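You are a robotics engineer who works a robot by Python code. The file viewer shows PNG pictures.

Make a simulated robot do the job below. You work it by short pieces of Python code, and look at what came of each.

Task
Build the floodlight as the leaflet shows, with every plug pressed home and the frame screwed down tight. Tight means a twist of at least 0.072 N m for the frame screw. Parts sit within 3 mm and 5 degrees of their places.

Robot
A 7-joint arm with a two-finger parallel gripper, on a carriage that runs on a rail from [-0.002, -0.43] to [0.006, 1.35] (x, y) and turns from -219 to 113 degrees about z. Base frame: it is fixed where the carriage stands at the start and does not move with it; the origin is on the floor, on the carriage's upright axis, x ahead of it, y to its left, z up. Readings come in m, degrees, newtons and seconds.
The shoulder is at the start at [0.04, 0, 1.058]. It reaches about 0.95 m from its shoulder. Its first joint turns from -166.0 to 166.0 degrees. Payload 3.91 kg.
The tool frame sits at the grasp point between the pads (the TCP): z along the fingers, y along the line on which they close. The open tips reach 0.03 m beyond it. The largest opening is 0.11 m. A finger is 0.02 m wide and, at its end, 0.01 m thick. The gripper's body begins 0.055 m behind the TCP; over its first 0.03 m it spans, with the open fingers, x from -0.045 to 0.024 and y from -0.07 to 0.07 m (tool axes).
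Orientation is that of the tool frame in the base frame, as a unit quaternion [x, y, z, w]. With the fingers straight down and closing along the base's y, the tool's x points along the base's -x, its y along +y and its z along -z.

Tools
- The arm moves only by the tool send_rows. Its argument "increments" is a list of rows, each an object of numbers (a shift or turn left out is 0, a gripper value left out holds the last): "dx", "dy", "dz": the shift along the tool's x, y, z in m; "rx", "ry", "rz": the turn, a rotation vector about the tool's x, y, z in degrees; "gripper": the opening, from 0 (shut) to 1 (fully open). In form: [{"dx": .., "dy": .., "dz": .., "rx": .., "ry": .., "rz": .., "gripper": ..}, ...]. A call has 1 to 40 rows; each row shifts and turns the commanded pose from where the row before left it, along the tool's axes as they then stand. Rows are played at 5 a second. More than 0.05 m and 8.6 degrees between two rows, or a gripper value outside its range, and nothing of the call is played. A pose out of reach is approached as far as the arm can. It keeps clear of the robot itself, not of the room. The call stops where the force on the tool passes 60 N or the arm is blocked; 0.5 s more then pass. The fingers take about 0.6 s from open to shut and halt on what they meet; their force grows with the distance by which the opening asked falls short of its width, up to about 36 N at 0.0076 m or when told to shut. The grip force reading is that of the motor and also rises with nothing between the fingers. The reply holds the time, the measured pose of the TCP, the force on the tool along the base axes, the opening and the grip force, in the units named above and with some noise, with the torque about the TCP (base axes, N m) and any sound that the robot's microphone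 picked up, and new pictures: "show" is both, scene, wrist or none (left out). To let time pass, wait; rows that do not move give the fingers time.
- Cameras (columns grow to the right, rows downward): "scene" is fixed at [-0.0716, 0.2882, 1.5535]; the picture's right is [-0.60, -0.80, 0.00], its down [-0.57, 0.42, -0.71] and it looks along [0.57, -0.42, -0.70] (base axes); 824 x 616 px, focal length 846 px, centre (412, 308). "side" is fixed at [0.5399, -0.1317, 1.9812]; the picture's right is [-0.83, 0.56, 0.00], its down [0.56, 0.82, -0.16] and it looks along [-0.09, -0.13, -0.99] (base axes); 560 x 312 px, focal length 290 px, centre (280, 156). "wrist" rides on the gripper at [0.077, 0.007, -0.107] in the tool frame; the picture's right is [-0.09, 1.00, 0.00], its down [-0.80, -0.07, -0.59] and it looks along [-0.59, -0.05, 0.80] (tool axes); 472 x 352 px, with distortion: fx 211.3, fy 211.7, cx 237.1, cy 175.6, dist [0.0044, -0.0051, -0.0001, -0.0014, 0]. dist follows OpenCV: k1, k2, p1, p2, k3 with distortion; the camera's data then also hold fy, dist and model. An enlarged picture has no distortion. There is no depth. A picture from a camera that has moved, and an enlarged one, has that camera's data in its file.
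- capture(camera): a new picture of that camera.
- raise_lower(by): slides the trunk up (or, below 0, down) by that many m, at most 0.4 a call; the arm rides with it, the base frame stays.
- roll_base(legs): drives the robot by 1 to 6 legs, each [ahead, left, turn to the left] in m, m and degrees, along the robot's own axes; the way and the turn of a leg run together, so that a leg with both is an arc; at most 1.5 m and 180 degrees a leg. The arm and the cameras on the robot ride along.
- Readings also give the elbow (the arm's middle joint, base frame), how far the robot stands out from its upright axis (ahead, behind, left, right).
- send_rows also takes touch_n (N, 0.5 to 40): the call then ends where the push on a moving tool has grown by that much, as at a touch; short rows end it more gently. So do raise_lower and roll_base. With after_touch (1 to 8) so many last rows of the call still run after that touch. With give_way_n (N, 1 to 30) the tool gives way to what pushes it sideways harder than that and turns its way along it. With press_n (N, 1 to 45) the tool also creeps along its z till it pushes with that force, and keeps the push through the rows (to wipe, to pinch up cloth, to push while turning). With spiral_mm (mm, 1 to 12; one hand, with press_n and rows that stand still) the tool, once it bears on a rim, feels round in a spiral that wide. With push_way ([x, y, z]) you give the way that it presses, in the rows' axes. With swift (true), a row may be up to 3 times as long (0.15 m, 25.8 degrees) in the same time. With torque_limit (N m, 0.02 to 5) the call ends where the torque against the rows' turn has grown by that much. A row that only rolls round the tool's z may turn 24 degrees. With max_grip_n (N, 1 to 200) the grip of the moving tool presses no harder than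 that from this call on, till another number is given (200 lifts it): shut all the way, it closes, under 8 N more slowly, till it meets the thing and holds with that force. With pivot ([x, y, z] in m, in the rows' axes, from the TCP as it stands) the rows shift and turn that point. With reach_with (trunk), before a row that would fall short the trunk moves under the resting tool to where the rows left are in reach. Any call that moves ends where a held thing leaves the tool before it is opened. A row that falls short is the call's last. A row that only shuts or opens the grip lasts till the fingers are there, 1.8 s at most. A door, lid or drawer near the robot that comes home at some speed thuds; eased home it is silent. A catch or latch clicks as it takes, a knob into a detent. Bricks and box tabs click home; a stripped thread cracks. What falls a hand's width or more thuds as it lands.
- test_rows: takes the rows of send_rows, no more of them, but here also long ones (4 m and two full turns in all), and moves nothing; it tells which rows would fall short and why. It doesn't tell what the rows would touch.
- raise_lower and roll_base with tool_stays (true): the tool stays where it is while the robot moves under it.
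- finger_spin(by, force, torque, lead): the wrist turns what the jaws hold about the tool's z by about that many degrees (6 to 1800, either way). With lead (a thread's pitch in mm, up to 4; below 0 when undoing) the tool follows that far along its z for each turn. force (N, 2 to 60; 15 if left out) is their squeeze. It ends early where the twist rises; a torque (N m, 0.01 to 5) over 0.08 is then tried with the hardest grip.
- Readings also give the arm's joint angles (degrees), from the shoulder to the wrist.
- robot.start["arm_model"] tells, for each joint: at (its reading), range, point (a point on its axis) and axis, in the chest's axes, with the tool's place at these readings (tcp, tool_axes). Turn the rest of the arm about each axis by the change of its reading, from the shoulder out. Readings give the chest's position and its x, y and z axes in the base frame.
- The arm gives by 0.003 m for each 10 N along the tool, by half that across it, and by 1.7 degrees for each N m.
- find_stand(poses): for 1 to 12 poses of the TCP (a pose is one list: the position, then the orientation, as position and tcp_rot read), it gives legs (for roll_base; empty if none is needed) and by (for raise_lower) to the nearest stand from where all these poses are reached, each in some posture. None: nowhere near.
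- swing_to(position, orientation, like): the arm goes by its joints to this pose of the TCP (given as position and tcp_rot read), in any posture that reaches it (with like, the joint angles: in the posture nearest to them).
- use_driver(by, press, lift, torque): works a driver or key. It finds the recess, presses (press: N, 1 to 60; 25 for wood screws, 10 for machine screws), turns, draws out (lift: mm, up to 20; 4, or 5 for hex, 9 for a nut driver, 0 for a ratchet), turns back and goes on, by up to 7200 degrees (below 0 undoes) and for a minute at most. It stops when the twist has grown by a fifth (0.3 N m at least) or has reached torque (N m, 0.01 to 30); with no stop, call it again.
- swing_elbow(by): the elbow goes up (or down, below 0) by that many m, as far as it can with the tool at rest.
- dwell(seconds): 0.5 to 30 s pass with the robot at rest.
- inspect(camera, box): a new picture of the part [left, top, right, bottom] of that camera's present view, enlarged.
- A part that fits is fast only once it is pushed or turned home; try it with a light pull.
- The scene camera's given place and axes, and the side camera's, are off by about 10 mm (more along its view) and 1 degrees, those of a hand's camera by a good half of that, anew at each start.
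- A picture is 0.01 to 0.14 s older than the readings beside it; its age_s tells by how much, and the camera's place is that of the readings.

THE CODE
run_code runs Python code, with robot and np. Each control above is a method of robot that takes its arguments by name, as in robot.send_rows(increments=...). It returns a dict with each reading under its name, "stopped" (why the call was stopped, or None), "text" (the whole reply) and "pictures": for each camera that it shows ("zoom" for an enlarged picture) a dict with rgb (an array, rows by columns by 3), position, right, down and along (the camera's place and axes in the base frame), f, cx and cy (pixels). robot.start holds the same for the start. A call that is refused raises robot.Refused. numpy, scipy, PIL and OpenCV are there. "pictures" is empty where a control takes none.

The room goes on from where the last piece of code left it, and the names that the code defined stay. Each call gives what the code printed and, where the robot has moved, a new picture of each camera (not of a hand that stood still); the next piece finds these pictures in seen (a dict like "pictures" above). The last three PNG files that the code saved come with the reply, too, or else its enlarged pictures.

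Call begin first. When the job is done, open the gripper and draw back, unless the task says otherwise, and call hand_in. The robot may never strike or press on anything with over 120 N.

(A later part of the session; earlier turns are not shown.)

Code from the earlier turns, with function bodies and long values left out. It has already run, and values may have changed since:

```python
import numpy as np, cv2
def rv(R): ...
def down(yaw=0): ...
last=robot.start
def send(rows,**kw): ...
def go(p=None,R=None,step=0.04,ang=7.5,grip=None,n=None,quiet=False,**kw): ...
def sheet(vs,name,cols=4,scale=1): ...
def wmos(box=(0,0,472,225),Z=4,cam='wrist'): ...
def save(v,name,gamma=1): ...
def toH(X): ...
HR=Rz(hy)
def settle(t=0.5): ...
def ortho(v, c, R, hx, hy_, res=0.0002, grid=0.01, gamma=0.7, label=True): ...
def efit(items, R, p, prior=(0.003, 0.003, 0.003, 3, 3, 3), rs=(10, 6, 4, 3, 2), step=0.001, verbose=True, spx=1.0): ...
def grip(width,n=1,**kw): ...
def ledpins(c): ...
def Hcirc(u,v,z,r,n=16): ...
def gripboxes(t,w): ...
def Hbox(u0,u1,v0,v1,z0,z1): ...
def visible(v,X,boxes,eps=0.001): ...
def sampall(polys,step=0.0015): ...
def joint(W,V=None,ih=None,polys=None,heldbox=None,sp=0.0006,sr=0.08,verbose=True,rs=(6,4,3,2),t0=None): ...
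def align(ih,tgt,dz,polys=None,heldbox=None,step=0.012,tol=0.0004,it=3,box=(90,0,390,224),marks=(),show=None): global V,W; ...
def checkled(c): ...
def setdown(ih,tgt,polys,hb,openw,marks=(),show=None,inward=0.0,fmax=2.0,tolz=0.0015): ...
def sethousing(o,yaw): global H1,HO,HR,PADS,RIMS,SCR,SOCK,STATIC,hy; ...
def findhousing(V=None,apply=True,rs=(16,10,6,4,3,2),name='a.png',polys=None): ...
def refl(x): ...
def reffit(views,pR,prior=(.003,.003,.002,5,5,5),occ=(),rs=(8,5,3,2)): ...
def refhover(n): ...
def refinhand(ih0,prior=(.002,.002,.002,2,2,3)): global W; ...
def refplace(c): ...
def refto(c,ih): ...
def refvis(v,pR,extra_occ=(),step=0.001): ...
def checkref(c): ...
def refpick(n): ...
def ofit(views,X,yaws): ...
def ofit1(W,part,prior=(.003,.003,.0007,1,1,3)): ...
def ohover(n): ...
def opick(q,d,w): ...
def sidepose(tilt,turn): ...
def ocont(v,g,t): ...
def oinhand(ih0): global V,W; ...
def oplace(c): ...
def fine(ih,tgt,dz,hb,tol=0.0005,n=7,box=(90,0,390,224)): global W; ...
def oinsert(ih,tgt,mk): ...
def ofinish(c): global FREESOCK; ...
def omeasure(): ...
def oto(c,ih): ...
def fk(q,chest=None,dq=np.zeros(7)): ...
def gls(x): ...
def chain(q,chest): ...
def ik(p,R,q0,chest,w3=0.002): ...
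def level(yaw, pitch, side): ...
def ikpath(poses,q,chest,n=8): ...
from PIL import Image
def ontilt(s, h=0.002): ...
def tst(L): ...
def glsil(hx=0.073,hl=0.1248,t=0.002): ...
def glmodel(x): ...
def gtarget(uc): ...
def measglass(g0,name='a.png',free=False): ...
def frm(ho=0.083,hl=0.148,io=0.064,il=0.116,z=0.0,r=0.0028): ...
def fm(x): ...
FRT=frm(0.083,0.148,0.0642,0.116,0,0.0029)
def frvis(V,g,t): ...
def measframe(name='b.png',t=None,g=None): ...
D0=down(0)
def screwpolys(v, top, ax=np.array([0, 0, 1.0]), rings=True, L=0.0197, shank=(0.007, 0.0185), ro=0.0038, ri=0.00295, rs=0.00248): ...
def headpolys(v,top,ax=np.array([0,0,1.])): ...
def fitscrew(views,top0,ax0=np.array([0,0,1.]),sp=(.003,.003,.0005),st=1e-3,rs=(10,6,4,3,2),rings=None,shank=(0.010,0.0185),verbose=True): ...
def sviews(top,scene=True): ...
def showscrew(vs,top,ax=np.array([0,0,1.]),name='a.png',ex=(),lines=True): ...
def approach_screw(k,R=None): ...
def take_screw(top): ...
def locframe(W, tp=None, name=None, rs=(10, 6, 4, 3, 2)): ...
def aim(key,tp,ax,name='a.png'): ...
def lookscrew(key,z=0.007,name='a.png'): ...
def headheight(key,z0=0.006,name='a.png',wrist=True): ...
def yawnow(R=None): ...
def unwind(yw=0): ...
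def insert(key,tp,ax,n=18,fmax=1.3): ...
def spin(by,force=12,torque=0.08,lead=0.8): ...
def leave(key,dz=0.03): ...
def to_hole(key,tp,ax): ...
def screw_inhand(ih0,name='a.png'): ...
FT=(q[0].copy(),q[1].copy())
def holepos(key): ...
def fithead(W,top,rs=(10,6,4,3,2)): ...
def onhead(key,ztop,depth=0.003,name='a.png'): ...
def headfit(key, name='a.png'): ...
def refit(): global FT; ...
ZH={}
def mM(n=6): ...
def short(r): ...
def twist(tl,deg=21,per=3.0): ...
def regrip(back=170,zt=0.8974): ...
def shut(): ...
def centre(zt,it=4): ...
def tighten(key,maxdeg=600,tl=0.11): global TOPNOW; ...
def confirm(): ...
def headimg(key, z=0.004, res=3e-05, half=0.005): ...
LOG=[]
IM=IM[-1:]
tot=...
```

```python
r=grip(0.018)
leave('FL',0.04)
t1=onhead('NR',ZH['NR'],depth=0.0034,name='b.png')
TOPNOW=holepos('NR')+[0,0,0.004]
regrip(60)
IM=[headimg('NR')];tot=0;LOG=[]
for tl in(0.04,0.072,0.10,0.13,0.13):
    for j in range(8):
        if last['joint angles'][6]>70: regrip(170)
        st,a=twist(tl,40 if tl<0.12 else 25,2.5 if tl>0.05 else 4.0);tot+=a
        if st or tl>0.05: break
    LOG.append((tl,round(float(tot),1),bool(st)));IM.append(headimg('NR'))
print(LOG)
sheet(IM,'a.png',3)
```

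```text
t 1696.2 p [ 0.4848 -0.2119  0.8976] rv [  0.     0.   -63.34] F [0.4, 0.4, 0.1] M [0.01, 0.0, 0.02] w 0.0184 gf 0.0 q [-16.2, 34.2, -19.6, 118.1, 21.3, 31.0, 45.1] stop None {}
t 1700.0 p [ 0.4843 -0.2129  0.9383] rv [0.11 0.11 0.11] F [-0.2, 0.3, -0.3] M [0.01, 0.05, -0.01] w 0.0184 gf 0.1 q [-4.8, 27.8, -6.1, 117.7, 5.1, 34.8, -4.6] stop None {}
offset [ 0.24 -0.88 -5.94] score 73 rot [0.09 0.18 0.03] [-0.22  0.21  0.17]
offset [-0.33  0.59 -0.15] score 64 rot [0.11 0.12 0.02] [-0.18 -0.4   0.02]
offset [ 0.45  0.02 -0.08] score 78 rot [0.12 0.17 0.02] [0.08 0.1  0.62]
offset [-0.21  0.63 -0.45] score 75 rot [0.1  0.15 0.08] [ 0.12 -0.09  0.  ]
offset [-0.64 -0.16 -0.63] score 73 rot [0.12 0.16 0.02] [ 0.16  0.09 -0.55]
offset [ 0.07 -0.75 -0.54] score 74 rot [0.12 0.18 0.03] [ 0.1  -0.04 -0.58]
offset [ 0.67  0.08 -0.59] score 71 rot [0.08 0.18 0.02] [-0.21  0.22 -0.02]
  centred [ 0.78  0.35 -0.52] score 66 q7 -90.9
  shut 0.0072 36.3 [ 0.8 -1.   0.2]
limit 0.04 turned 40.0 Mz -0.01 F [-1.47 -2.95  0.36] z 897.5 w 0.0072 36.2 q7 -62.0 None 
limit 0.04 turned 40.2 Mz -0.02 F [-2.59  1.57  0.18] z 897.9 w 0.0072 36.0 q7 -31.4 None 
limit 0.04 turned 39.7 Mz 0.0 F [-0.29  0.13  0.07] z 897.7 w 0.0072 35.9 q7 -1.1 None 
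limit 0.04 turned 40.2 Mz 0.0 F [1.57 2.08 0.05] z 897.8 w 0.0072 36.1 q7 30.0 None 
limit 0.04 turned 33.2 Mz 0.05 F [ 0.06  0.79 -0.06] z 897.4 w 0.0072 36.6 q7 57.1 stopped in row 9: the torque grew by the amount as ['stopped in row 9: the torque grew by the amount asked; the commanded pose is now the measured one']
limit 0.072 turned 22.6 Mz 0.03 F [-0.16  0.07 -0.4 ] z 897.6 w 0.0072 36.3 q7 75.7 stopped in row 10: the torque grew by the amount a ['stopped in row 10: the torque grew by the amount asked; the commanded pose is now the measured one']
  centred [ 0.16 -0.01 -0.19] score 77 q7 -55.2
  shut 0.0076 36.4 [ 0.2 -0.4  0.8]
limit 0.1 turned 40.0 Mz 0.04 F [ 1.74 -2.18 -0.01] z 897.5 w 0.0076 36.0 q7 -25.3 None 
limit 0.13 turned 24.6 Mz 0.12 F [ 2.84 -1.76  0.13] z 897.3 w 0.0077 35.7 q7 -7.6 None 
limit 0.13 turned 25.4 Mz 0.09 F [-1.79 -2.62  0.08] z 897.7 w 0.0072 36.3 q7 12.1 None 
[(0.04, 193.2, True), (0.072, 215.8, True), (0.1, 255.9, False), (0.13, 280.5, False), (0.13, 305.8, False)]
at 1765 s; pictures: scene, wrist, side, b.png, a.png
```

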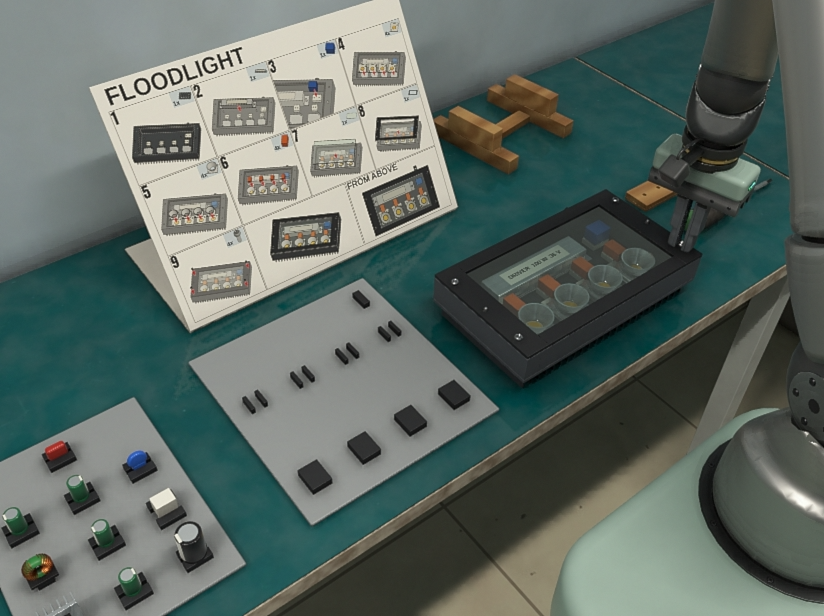

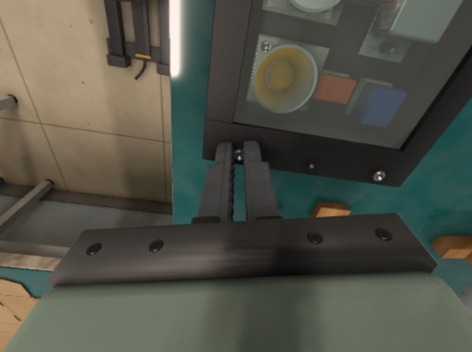

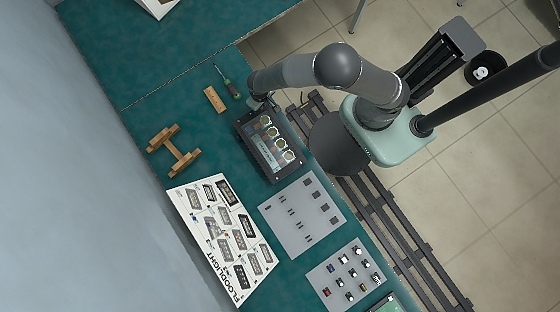

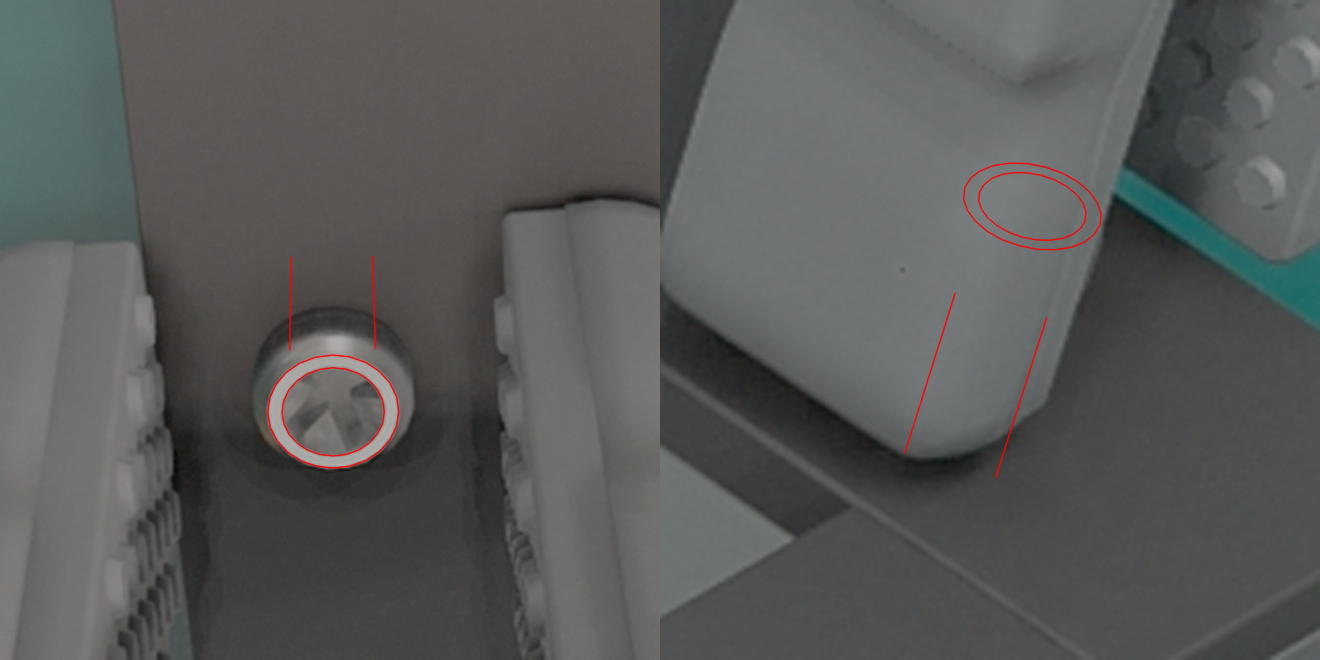

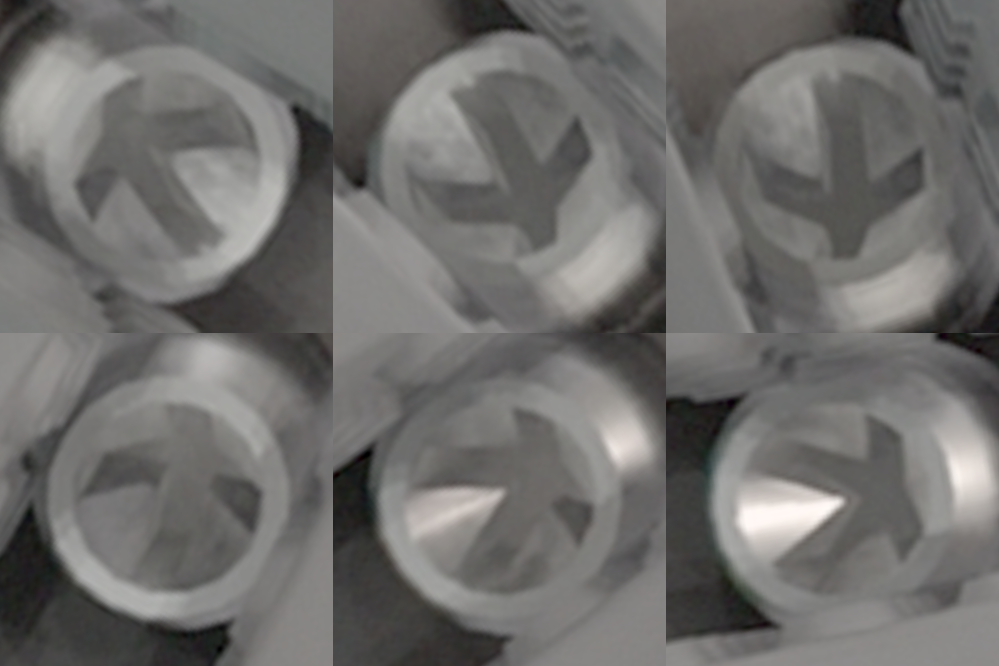

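```python
def recheck(key,first=True):
    global TOPNOW
    TOPNOW=holepos(key)+[0,0,0.0039]
    if first:
        onhead(key,0.0039,depth=0.0033,name='b.png');regrip(40)
    im=[headimg(key)];res=[]
    for tl,deg in((0.08,25),(0.10,50),(0.14,25)):
        st,a=twist(tl,deg,2.5);res.append((tl,round(float(a),1),bool(st)))
    send([dict(gripper=0.018/0.11)]);y0=yawnow()
    go(R=down(y0+sum(r_[1] for r_ in res)),ang=8,quiet=True);settle();im.append(headimg(key))
    leave(key,0.04);print(key,res);return im
regrip(100)
IM=recheck('NR',False)
IM+=recheck('NL')
sheet(IM,'a.png',2)
```

```text
centred [ 0.02  0.23 -0.07] score 69 q7 -63.1
  shut 0.0073 36.3 [-0.1  0.4 -0.1]
limit 0.08 turned 1.3 Mz 0.0 F [ 0.03 -0.17 -0.09] z 897.4 w 0.0073 36.0 q7 -62.1 stopped in row 2: the torque grew by the amount as ['stopped in row 2: the torque grew by the amount asked; the commanded pose is now the measured one']
limit 0.1 turned 1.3 Mz 0.0 F [ 0.2  -0.24  0.09] z 897.6 w 0.0073 35.6 q7 -61.1 stopped in row 3: the torque grew by the amount as ['stopped in row 3: the torque grew by the amount asked; the commanded pose is now the measured one']
limit 0.14 turned 2.6 Mz -0.01 F [-0.25  0.02  0.13] z 897.6 w 0.0073 36.1 q7 -59.0 stopped in row 3: the torque grew by the amount as ['stopped in row 3: the torque grew by the amount asked; the commanded pose is now the measured one']
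t 1779.0 p [ 0.3686 -0.4864  0.9384] rv [-0.11 -0.11 -0.11] F [-0.1, 0.4, 0.2] M [0.01, -0.01, 0.01] w 0.0182 gf 0.0 q [35.1, 25.9, -5.6, 121.1, 4.3, 32.9, -43.2] stop None {}
NR [(0.08, 1.3, True), (0.1, 1.3, True), (0.14, 2.6, True)]
offset [-1.17 -0.54 -6.37] score 76 rot [-0.2  -0.12 -0.04] [ 0.04 -0.32 -0.45]
offset [-0.53  0.22 -1.35] score 74 rot [-0.26 -0.07  0.02] [-0.12  0.29 -0.5 ]
offset [-0.63  0.21 -0.26] score 75 rot [-0.24 -0.09 -0.01] [ 0.03  0.06 -0.03]
offset [-0.03 -0.37  0.01] score 70 rot [-0.21 -0.13 -0.01] [-0.31 -0.3  -0.58]
  centred [-0.06  0.18 -0.21] score 68 q7 -29.7
  shut 0.0073 35.7 [ 0.   0.6 -0.2]
limit 0.08 turned 19.4 Mz 0.04 F [-0.28  0.36 -0.24] z 897.7 w 0.0074 35.9 q7 -16.1 stopped in row 9: the torque grew by the amount as ['stopped in row 9: the torque grew by the amount asked; the commanded pose is now the measured one']
limit 0.1 turned 0.7 Mz 0.04 F [0.36 0.44 0.33] z 897.7 w 0.0073 35.5 q7 -15.5 stopped in row 2: the torque grew by the amount as ['stopped in row 2: the torque grew by the amount asked; the commanded pose is now the measured one']
limit 0.14 turned 4.3 Mz 0.06 F [-0.07 -0.06  0.17] z 897.6 w 0.0074 36.1 q7 -12.3 stopped in row 3: the torque grew by the amount as ['stopped in row 3: the torque grew by the amount asked; the commanded pose is now the measured one']
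t 1802.1 p [ 0.3728 -0.2113  0.9392] rv [ 0.    0.23 -0.11] F [0.0, 0.1, 0.3] M [-0.01, 0.01, 0.0] w 0.0183 gf 0.1 q [0.9, 16.7, 0.9, 137.9, -0.5, 25.5, 1.0] stop None {}
NL [(0.08, 19.4, True), (0.1, 0.7, True), (0.14, 4.3, True)]
at 1802 s; pictures: scene, wrist, side, b.png, a.png
```

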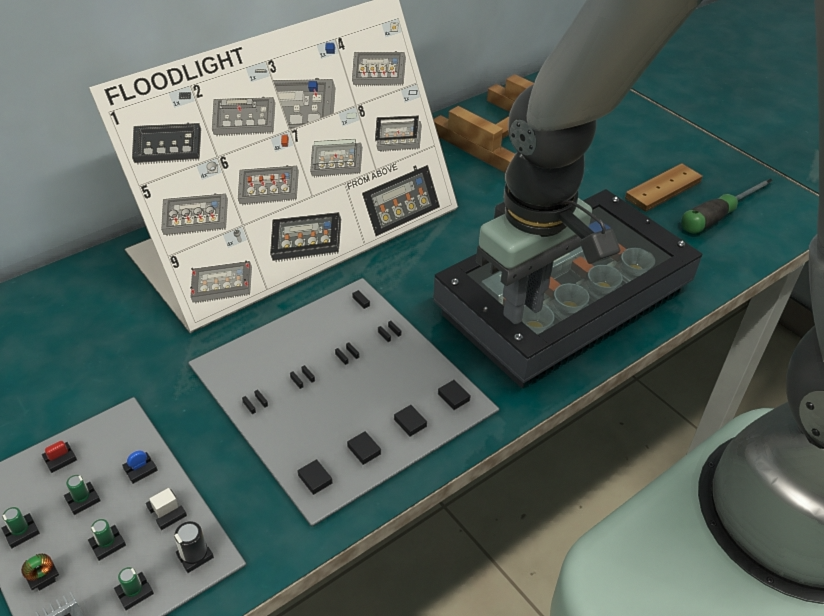

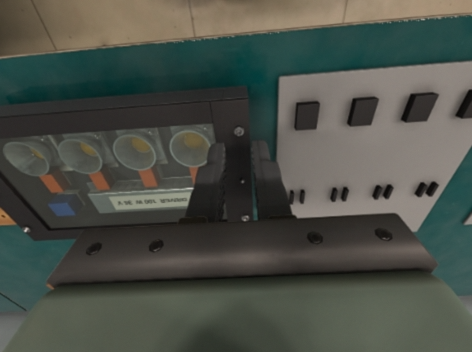

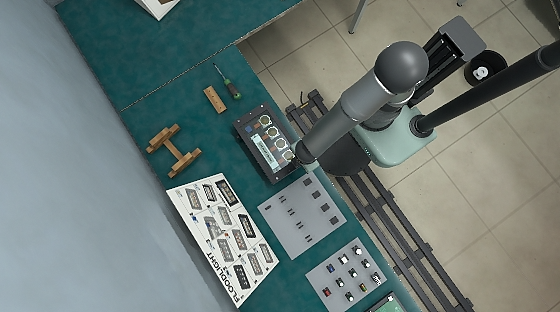

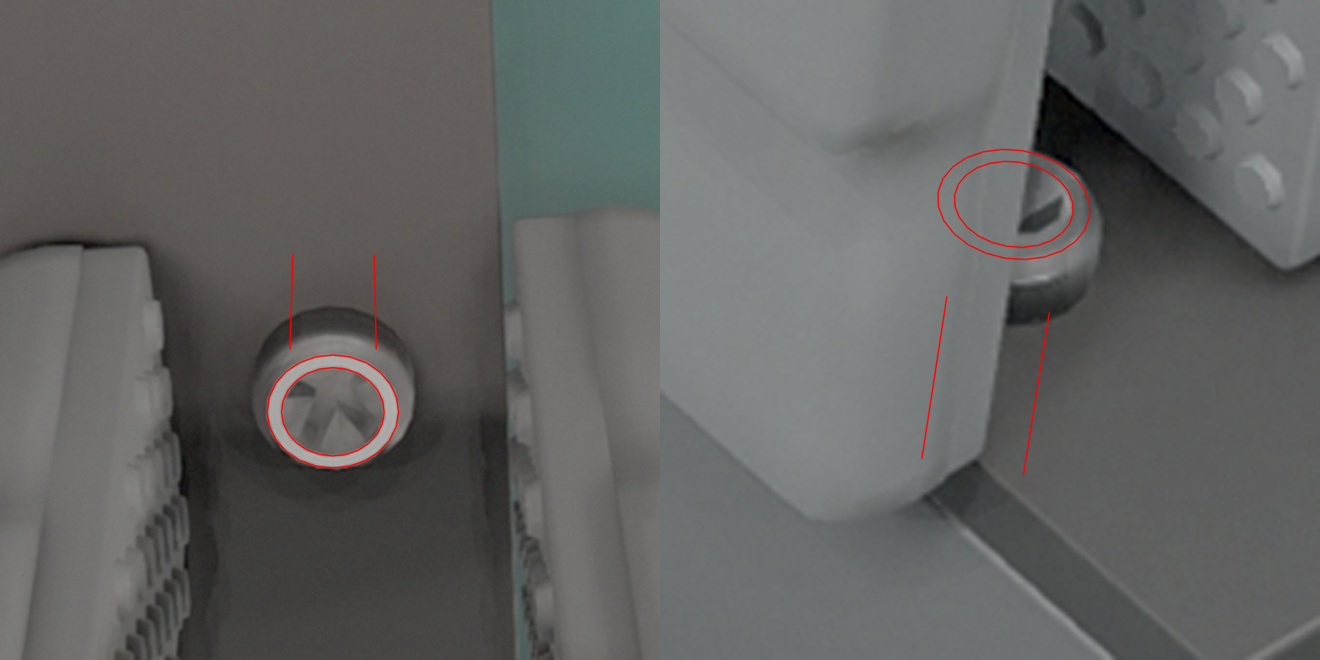

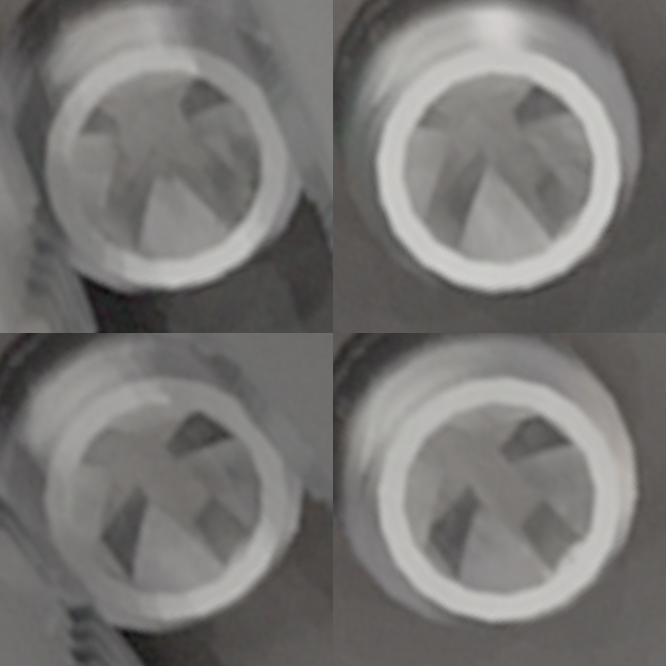

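```python
IM=recheck('FL')
IM+=recheck('FR')
sheet(IM,'a.png',2)
```

```text
offset [-0.11 -0.22 -6.53] score 69 rot [0.03 0.17 0.02] [-0.07 -0.2   0.13]
offset [0.54 0.81 0.74] score 66 rot [0.03 0.21 0.  ] [-0.42  0.    0.34]
offset [ 0.05 -0.1  -0.34] score 72 rot [0.02 0.14 0.01] [0.13 0.06 0.25]
  centred [-0.05  0.4  -0.23] score 67 q7 -29.4
  shut 0.0079 36.5 [-0.4  0.5 -0.2]
limit 0.08 turned 2.1 Mz 0.01 F [ 0.28  0.35 -0.23] z 897.4 w 0.0079 35.4 q7 -27.7 stopped in row 3: the torque grew by the amount as ['stopped in row 3: the torque grew by the amount asked; the commanded pose is now the measured one']
limit 0.1 turned 4.2 Mz -0.03 F [-0.02  0.45  0.24] z 897.5 w 0.0079 36.2 q7 -24.6 stopped in row 3: the torque grew by the amount as ['stopped in row 3: the torque grew by the amount asked; the commanded pose is now the measured one']
limit 0.14 turned 24.8 Mz 0.09 F [-2.19  1.29 -0.2 ] z 897.8 w 0.0072 36.0 q7 -6.1 None 
t 1826.2 p [ 0.4832 -0.2127  0.9382] rv [-0.11  0.   -0.11] F [0.1, -0.1, 0.9] M [0.04, 0.0, -0.01] w 0.0184 gf 0.0 q [2.0, 27.7, 2.1, 117.9, -2.0, 34.5, 1.9] stop None {}
FL [(0.08, 2.1, True), (0.1, 4.2, True), (0.14, 24.8, False)]
offset [-0.99 -0.02 -6.29] score 66 rot [-0.11  0.03  0.15] [ 0.13 -0.1   0.33]
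offset [-0.59  0.84 -1.44] score 75 rot [-0.12  0.02  0.17] [-0.07  0.06  0.  ]
offset [-0.47 -0.54 -0.24] score 73 rot [-0.11  0.03  0.18] [ 0.24  0.1  -0.02]
offset [ 0.05  0.25 -0.13] score 70 rot [-0.09  0.02  0.18] [0.1  0.21 0.19]
  centred [-0.06  0.4  -0.27] score 71 q7 -62.7
  shut 0.0075 35.8 [-0.7  0.8 -0.1]
limit 0.08 turned 18.6 Mz 0.0 F [-0.28  0.12  0.4 ] z 897.7 w 0.0073 36.1 q7 -48.1 stopped in row 8: the torque grew by the amount as ['stopped in row 8: the torque grew by the amount asked; the commanded pose is now the measured one']
limit 0.1 turned 49.8 Mz 0.04 F [0.23 0.21 0.02] z 897.7 w 0.0074 36.2 q7 -8.6 None 
limit 0.14 turned 25.0 Mz 0.05 F [ 0.58  0.52 -0.43] z 897.4 w 0.0069 36.1 q7 11.1 None 
t 1859.9 p [ 0.4825 -0.4888  0.9382] rv [ 0.   -0.23 -0.11] F [0.0, 0.5, -0.2] M [0.05, 0.01, 0.01] w 0.018 gf 0.0 q [33.7, 35.7, 1.9, 102.5, -1.5, 41.7, -30.4] stop None {}
FR [(0.08, 18.6, True), (0.1, 49.8, False), (0.14, 25.0, False)]
at 1860 s; pictures: scene, wrist, side, b.png, a.png
```

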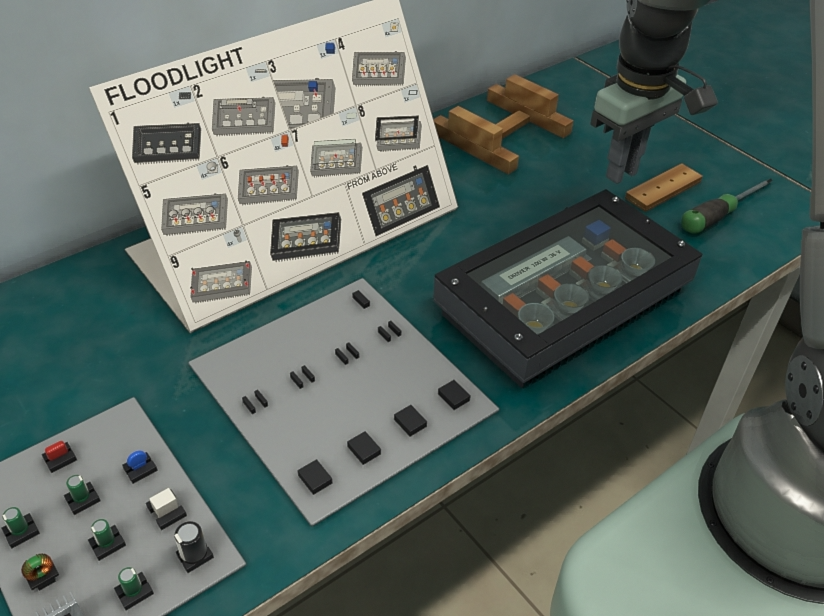

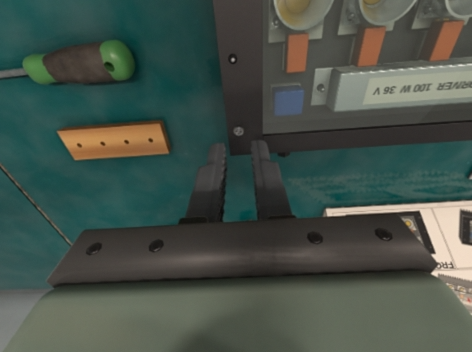

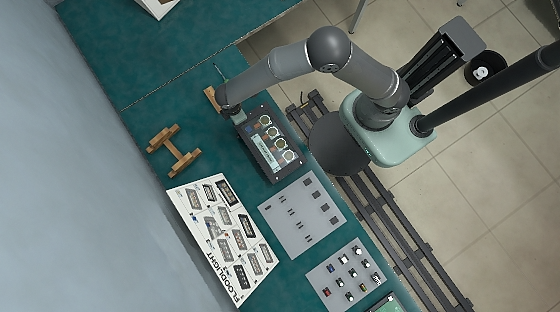

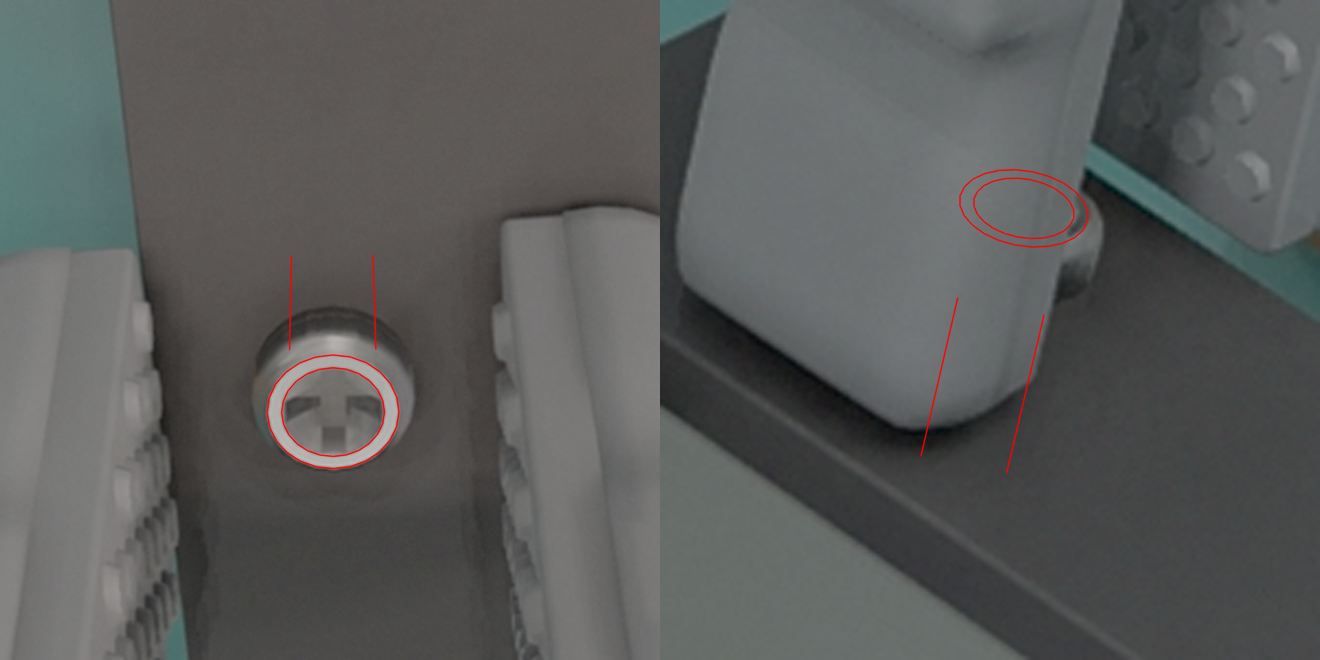

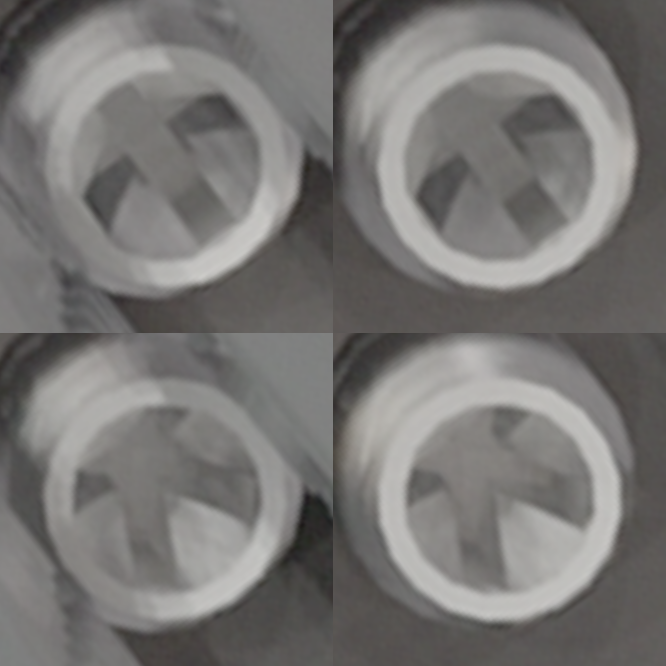

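```python
r=go(np.array([0.46,-0.47,1.0]),D0,step=0.02,grip=1.0)
r=go(np.array([0.45,-0.349,1.03]),down(180-1e-3) if False else D0,step=0.02)
Wf=wmos((90,20,390,225),4);save(Wf,'b.png',0.6)
r=go(np.array([0.33,-0.60,1.10]),D0,step=0.03)
V=wmos((425,180,725,395),6,'scene');save(V,'a.png',0.6)
q=efit([(V,FRT[:2])],FT[1],FT[0],prior=(.003,.003,1e-6,1e-3,1e-3,3),step=0.002);print((toH(q[0])*1e3).round(2),rv(q[1]@HR.T).round(2))
a=robot.start['pictures']['scene']['rgb'];b=robot.capture(camera='scene')['pictures']['scene']['rgb']
Image.fromarray(np.hstack([a,b])).save('c.png')
print(last['text'])
```

```text
t 1861.3 p [ 0.4595 -0.4694  1.0019] rv [ 0.   -0.11  0.23] F [-0.4, -0.7, 0.1] M [-0.03, 0.0, -0.02] w 0.1098 gf 0.0 q [33.5, 26.2, 2.2, 106.7, -1.2, 47.1, -30.6] stop None {}
   err mm [-0.5  0.6  1.9] deg [ 0.   -0.11  0.23]
t 1863.2 p [ 0.45   -0.3479  1.0307] rv [ 0.   -0.11  0.23] F [-1.1, -0.4, -0.4] M [0.02, -0.02, -0.04] w 0.1098 gf 0.0 q [22.5, 16.2, 4.7, 116.9, -1.8, 46.9, -16.7] stop None {}
   err mm [0.  1.1 0.7] deg [ 0.   -0.11  0.23]
t 1865.6 p [ 0.33   -0.5997  1.0996] rv [ 0.23 -0.11  0.34] F [0.3, -0.3, -0.7] M [0.01, 0.01, 0.01] w 0.1098 gf 0.0 q [48.4, 17.8, -6.3, 101.9, 2.4, 60.5, -55.5] stop None {}
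   err mm [ 0.   0.3 -0.4] deg [ 0.23 -0.11  0.34]
efit n [(813, 814)] med px 1.07 shift [-0.3   0.05 -0.  ] [ 0.    0.   -0.03]
[ -6.46  -0.34 866.7 ] [ 0.    0.   -0.09]
time: 1865.6
position: [0.33, -0.5997, 1.0996]
tcp_rot: [-0.003, 1.0, 0.002, 0.001]
ft_force: [0.3, -0.3, -0.7]
moment: [0.01, 0.01, 0.01]
grip_width: 0.1098
finger_force: 0.0
joint angles: [48.4, 17.8, -6.3, 101.9, 2.4, 60.5, -55.5]
elbow: [0.1365, -0.3281, 1.4508]
joints allow a turn about the tool's z of: [280.0, -130.0]
trunk travel left (down, up): [-0.544, 0.046]
robot x, y, heading: [-0.0002, -0.2138, 0.5]
stands out: [0.382, 0.209, 1.775, 0.458]
chest position: [-0.0003, -0.2136, 1.0987]
chest axes: [[1.0, 0.0077, -0.0001], [-0.0077, 1.0, -0.0002], [0.0001, 0.0002, 1.0]]
at 1866 s; pictures: scene, wrist, side, b.png, a.png, c.png
```

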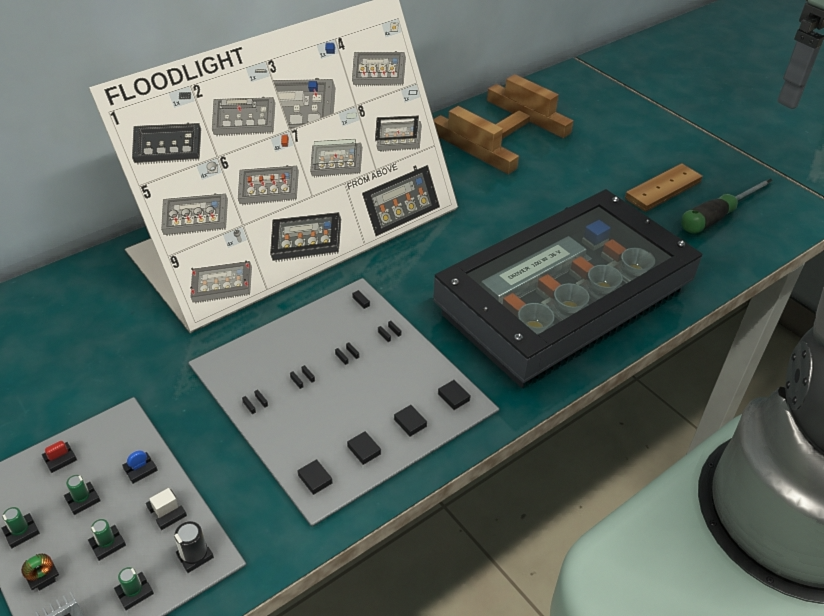

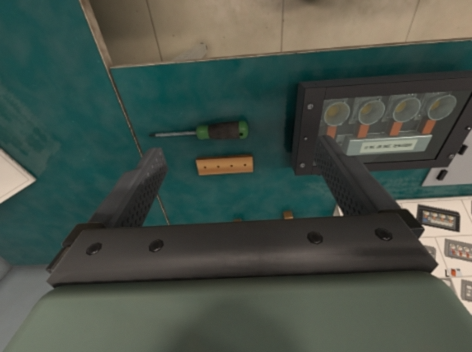

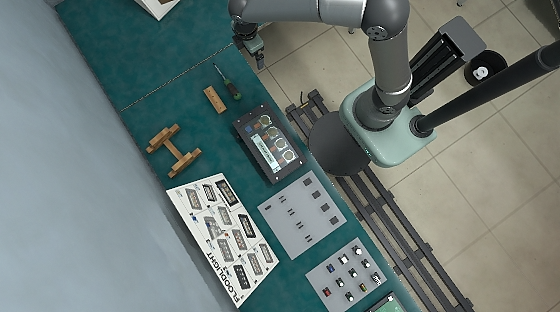

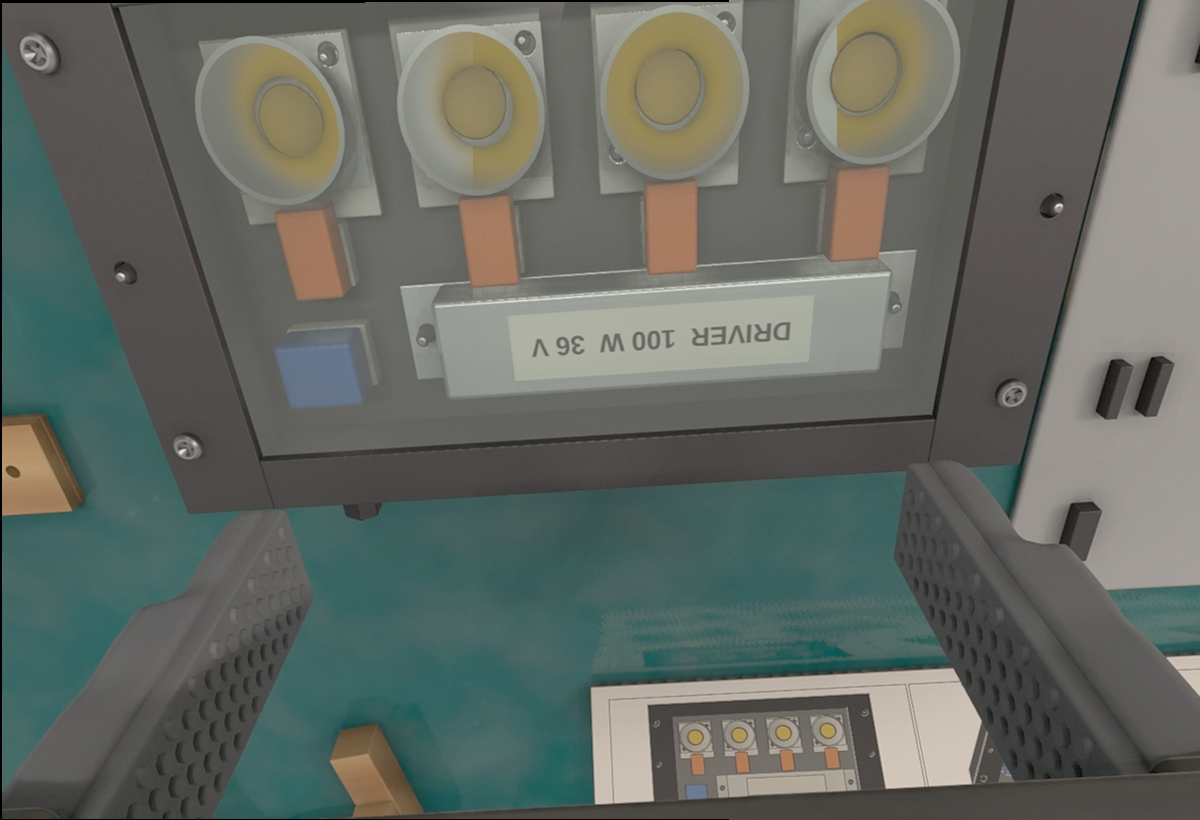

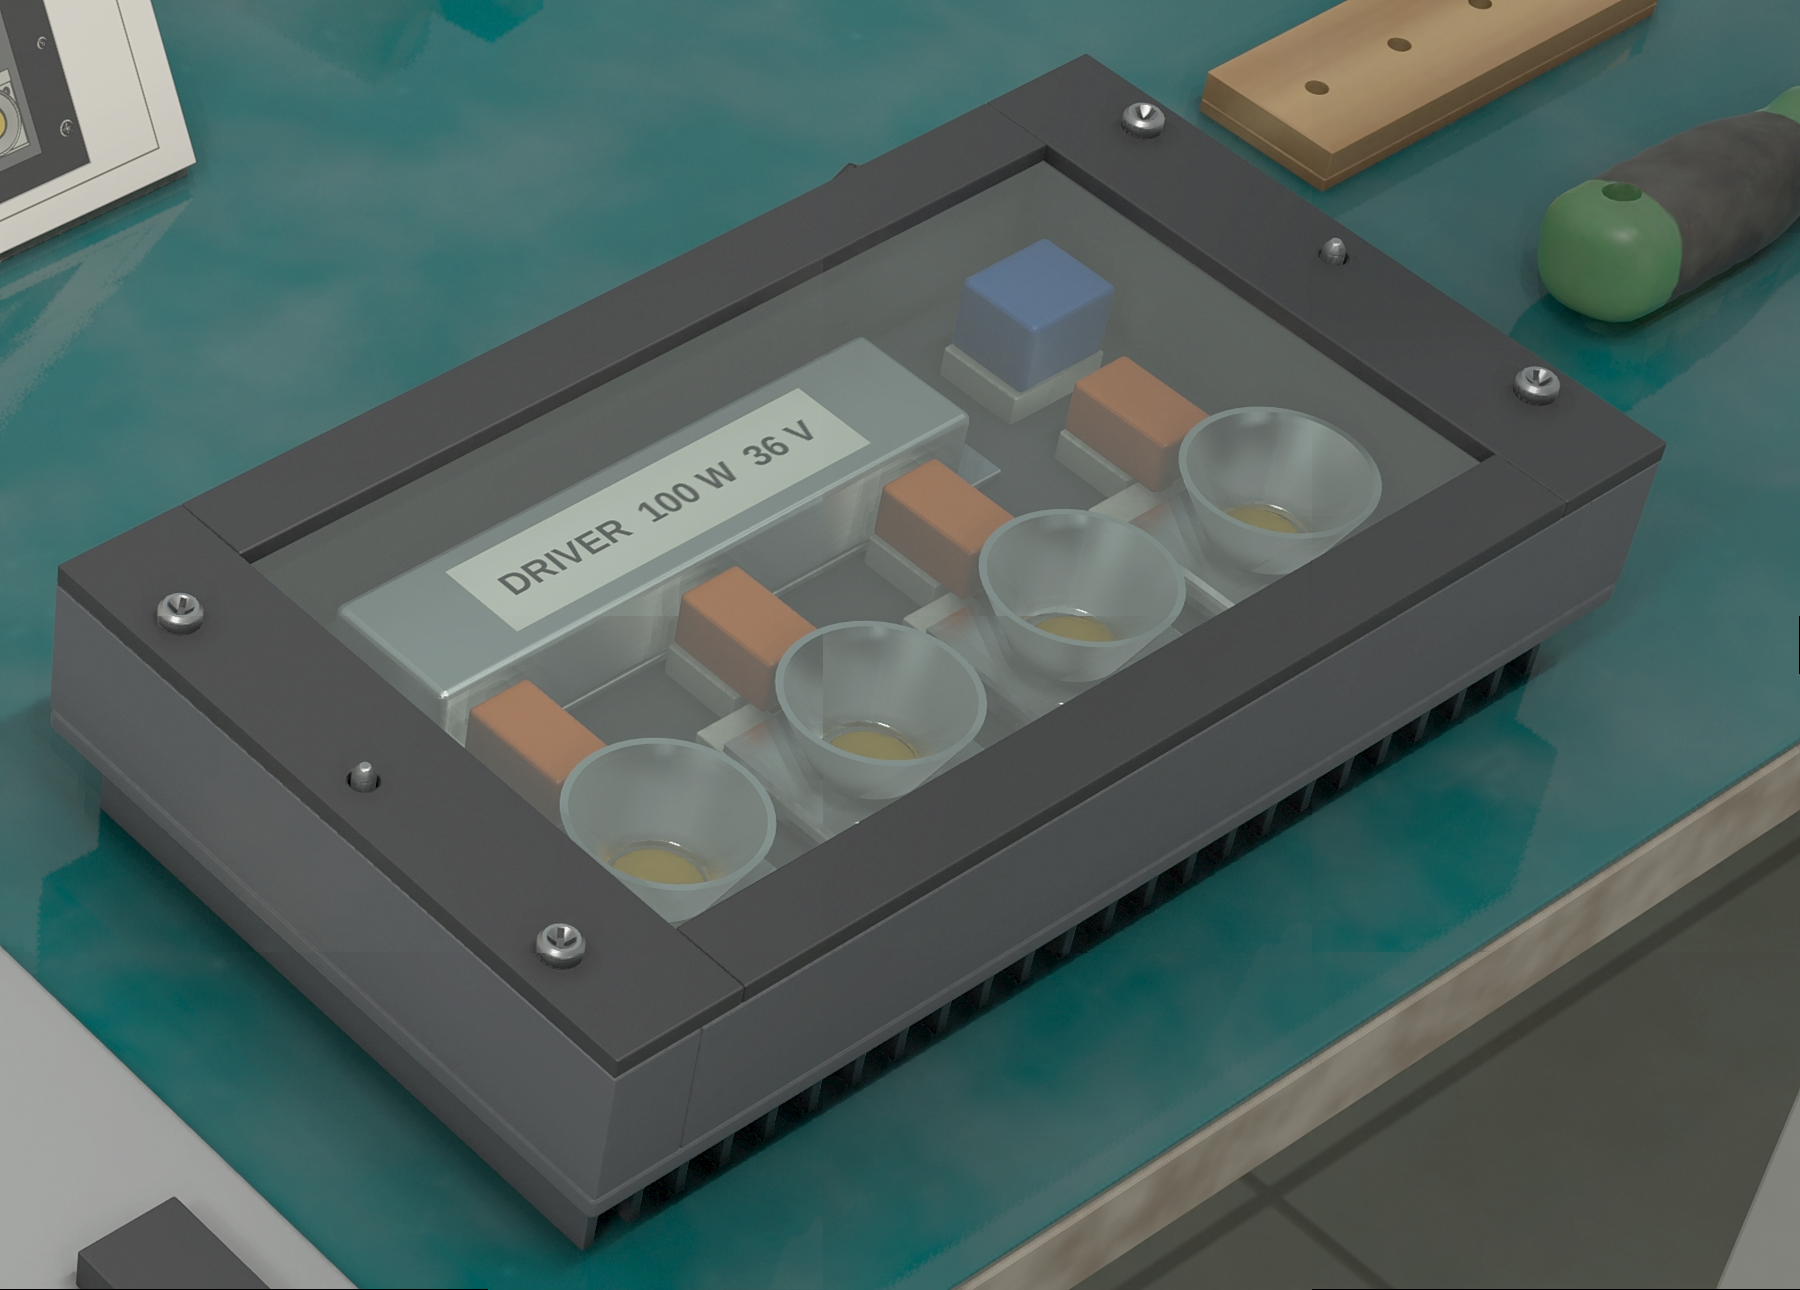

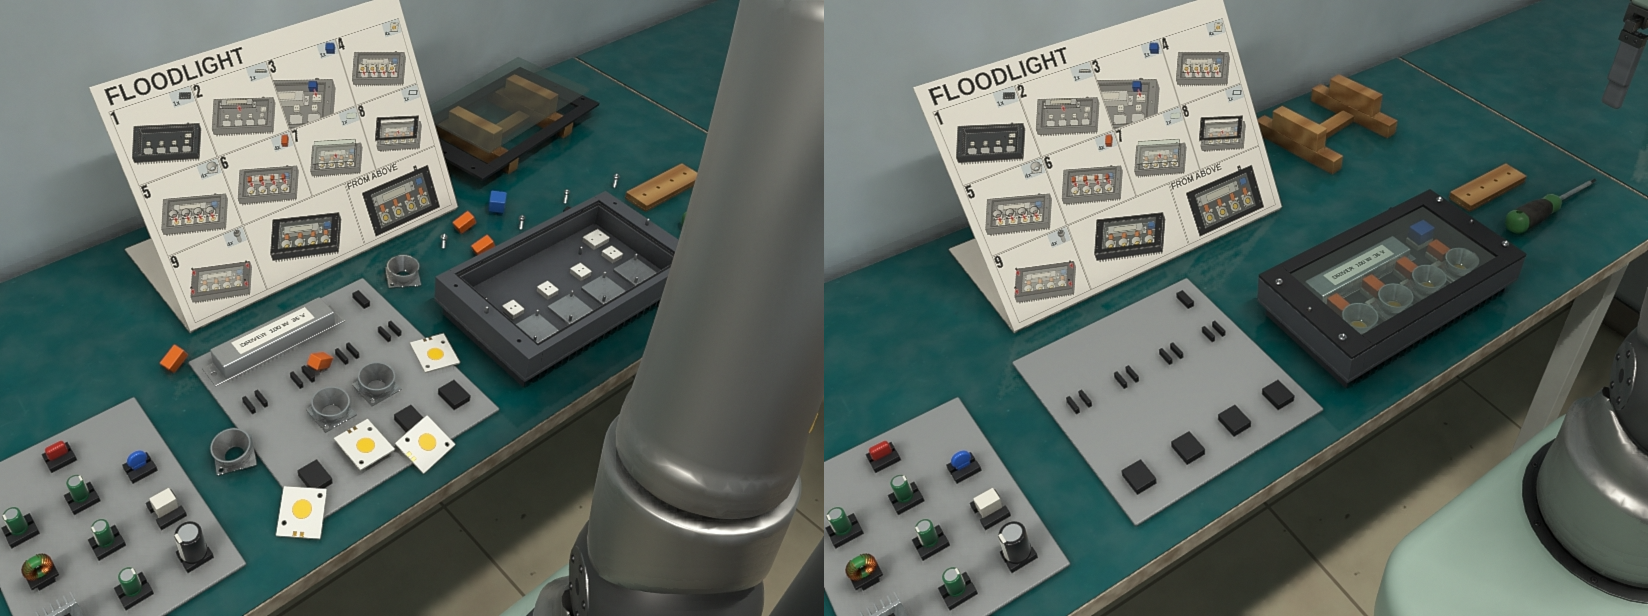

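Request:
hand_in()

```text
Handed in.
```

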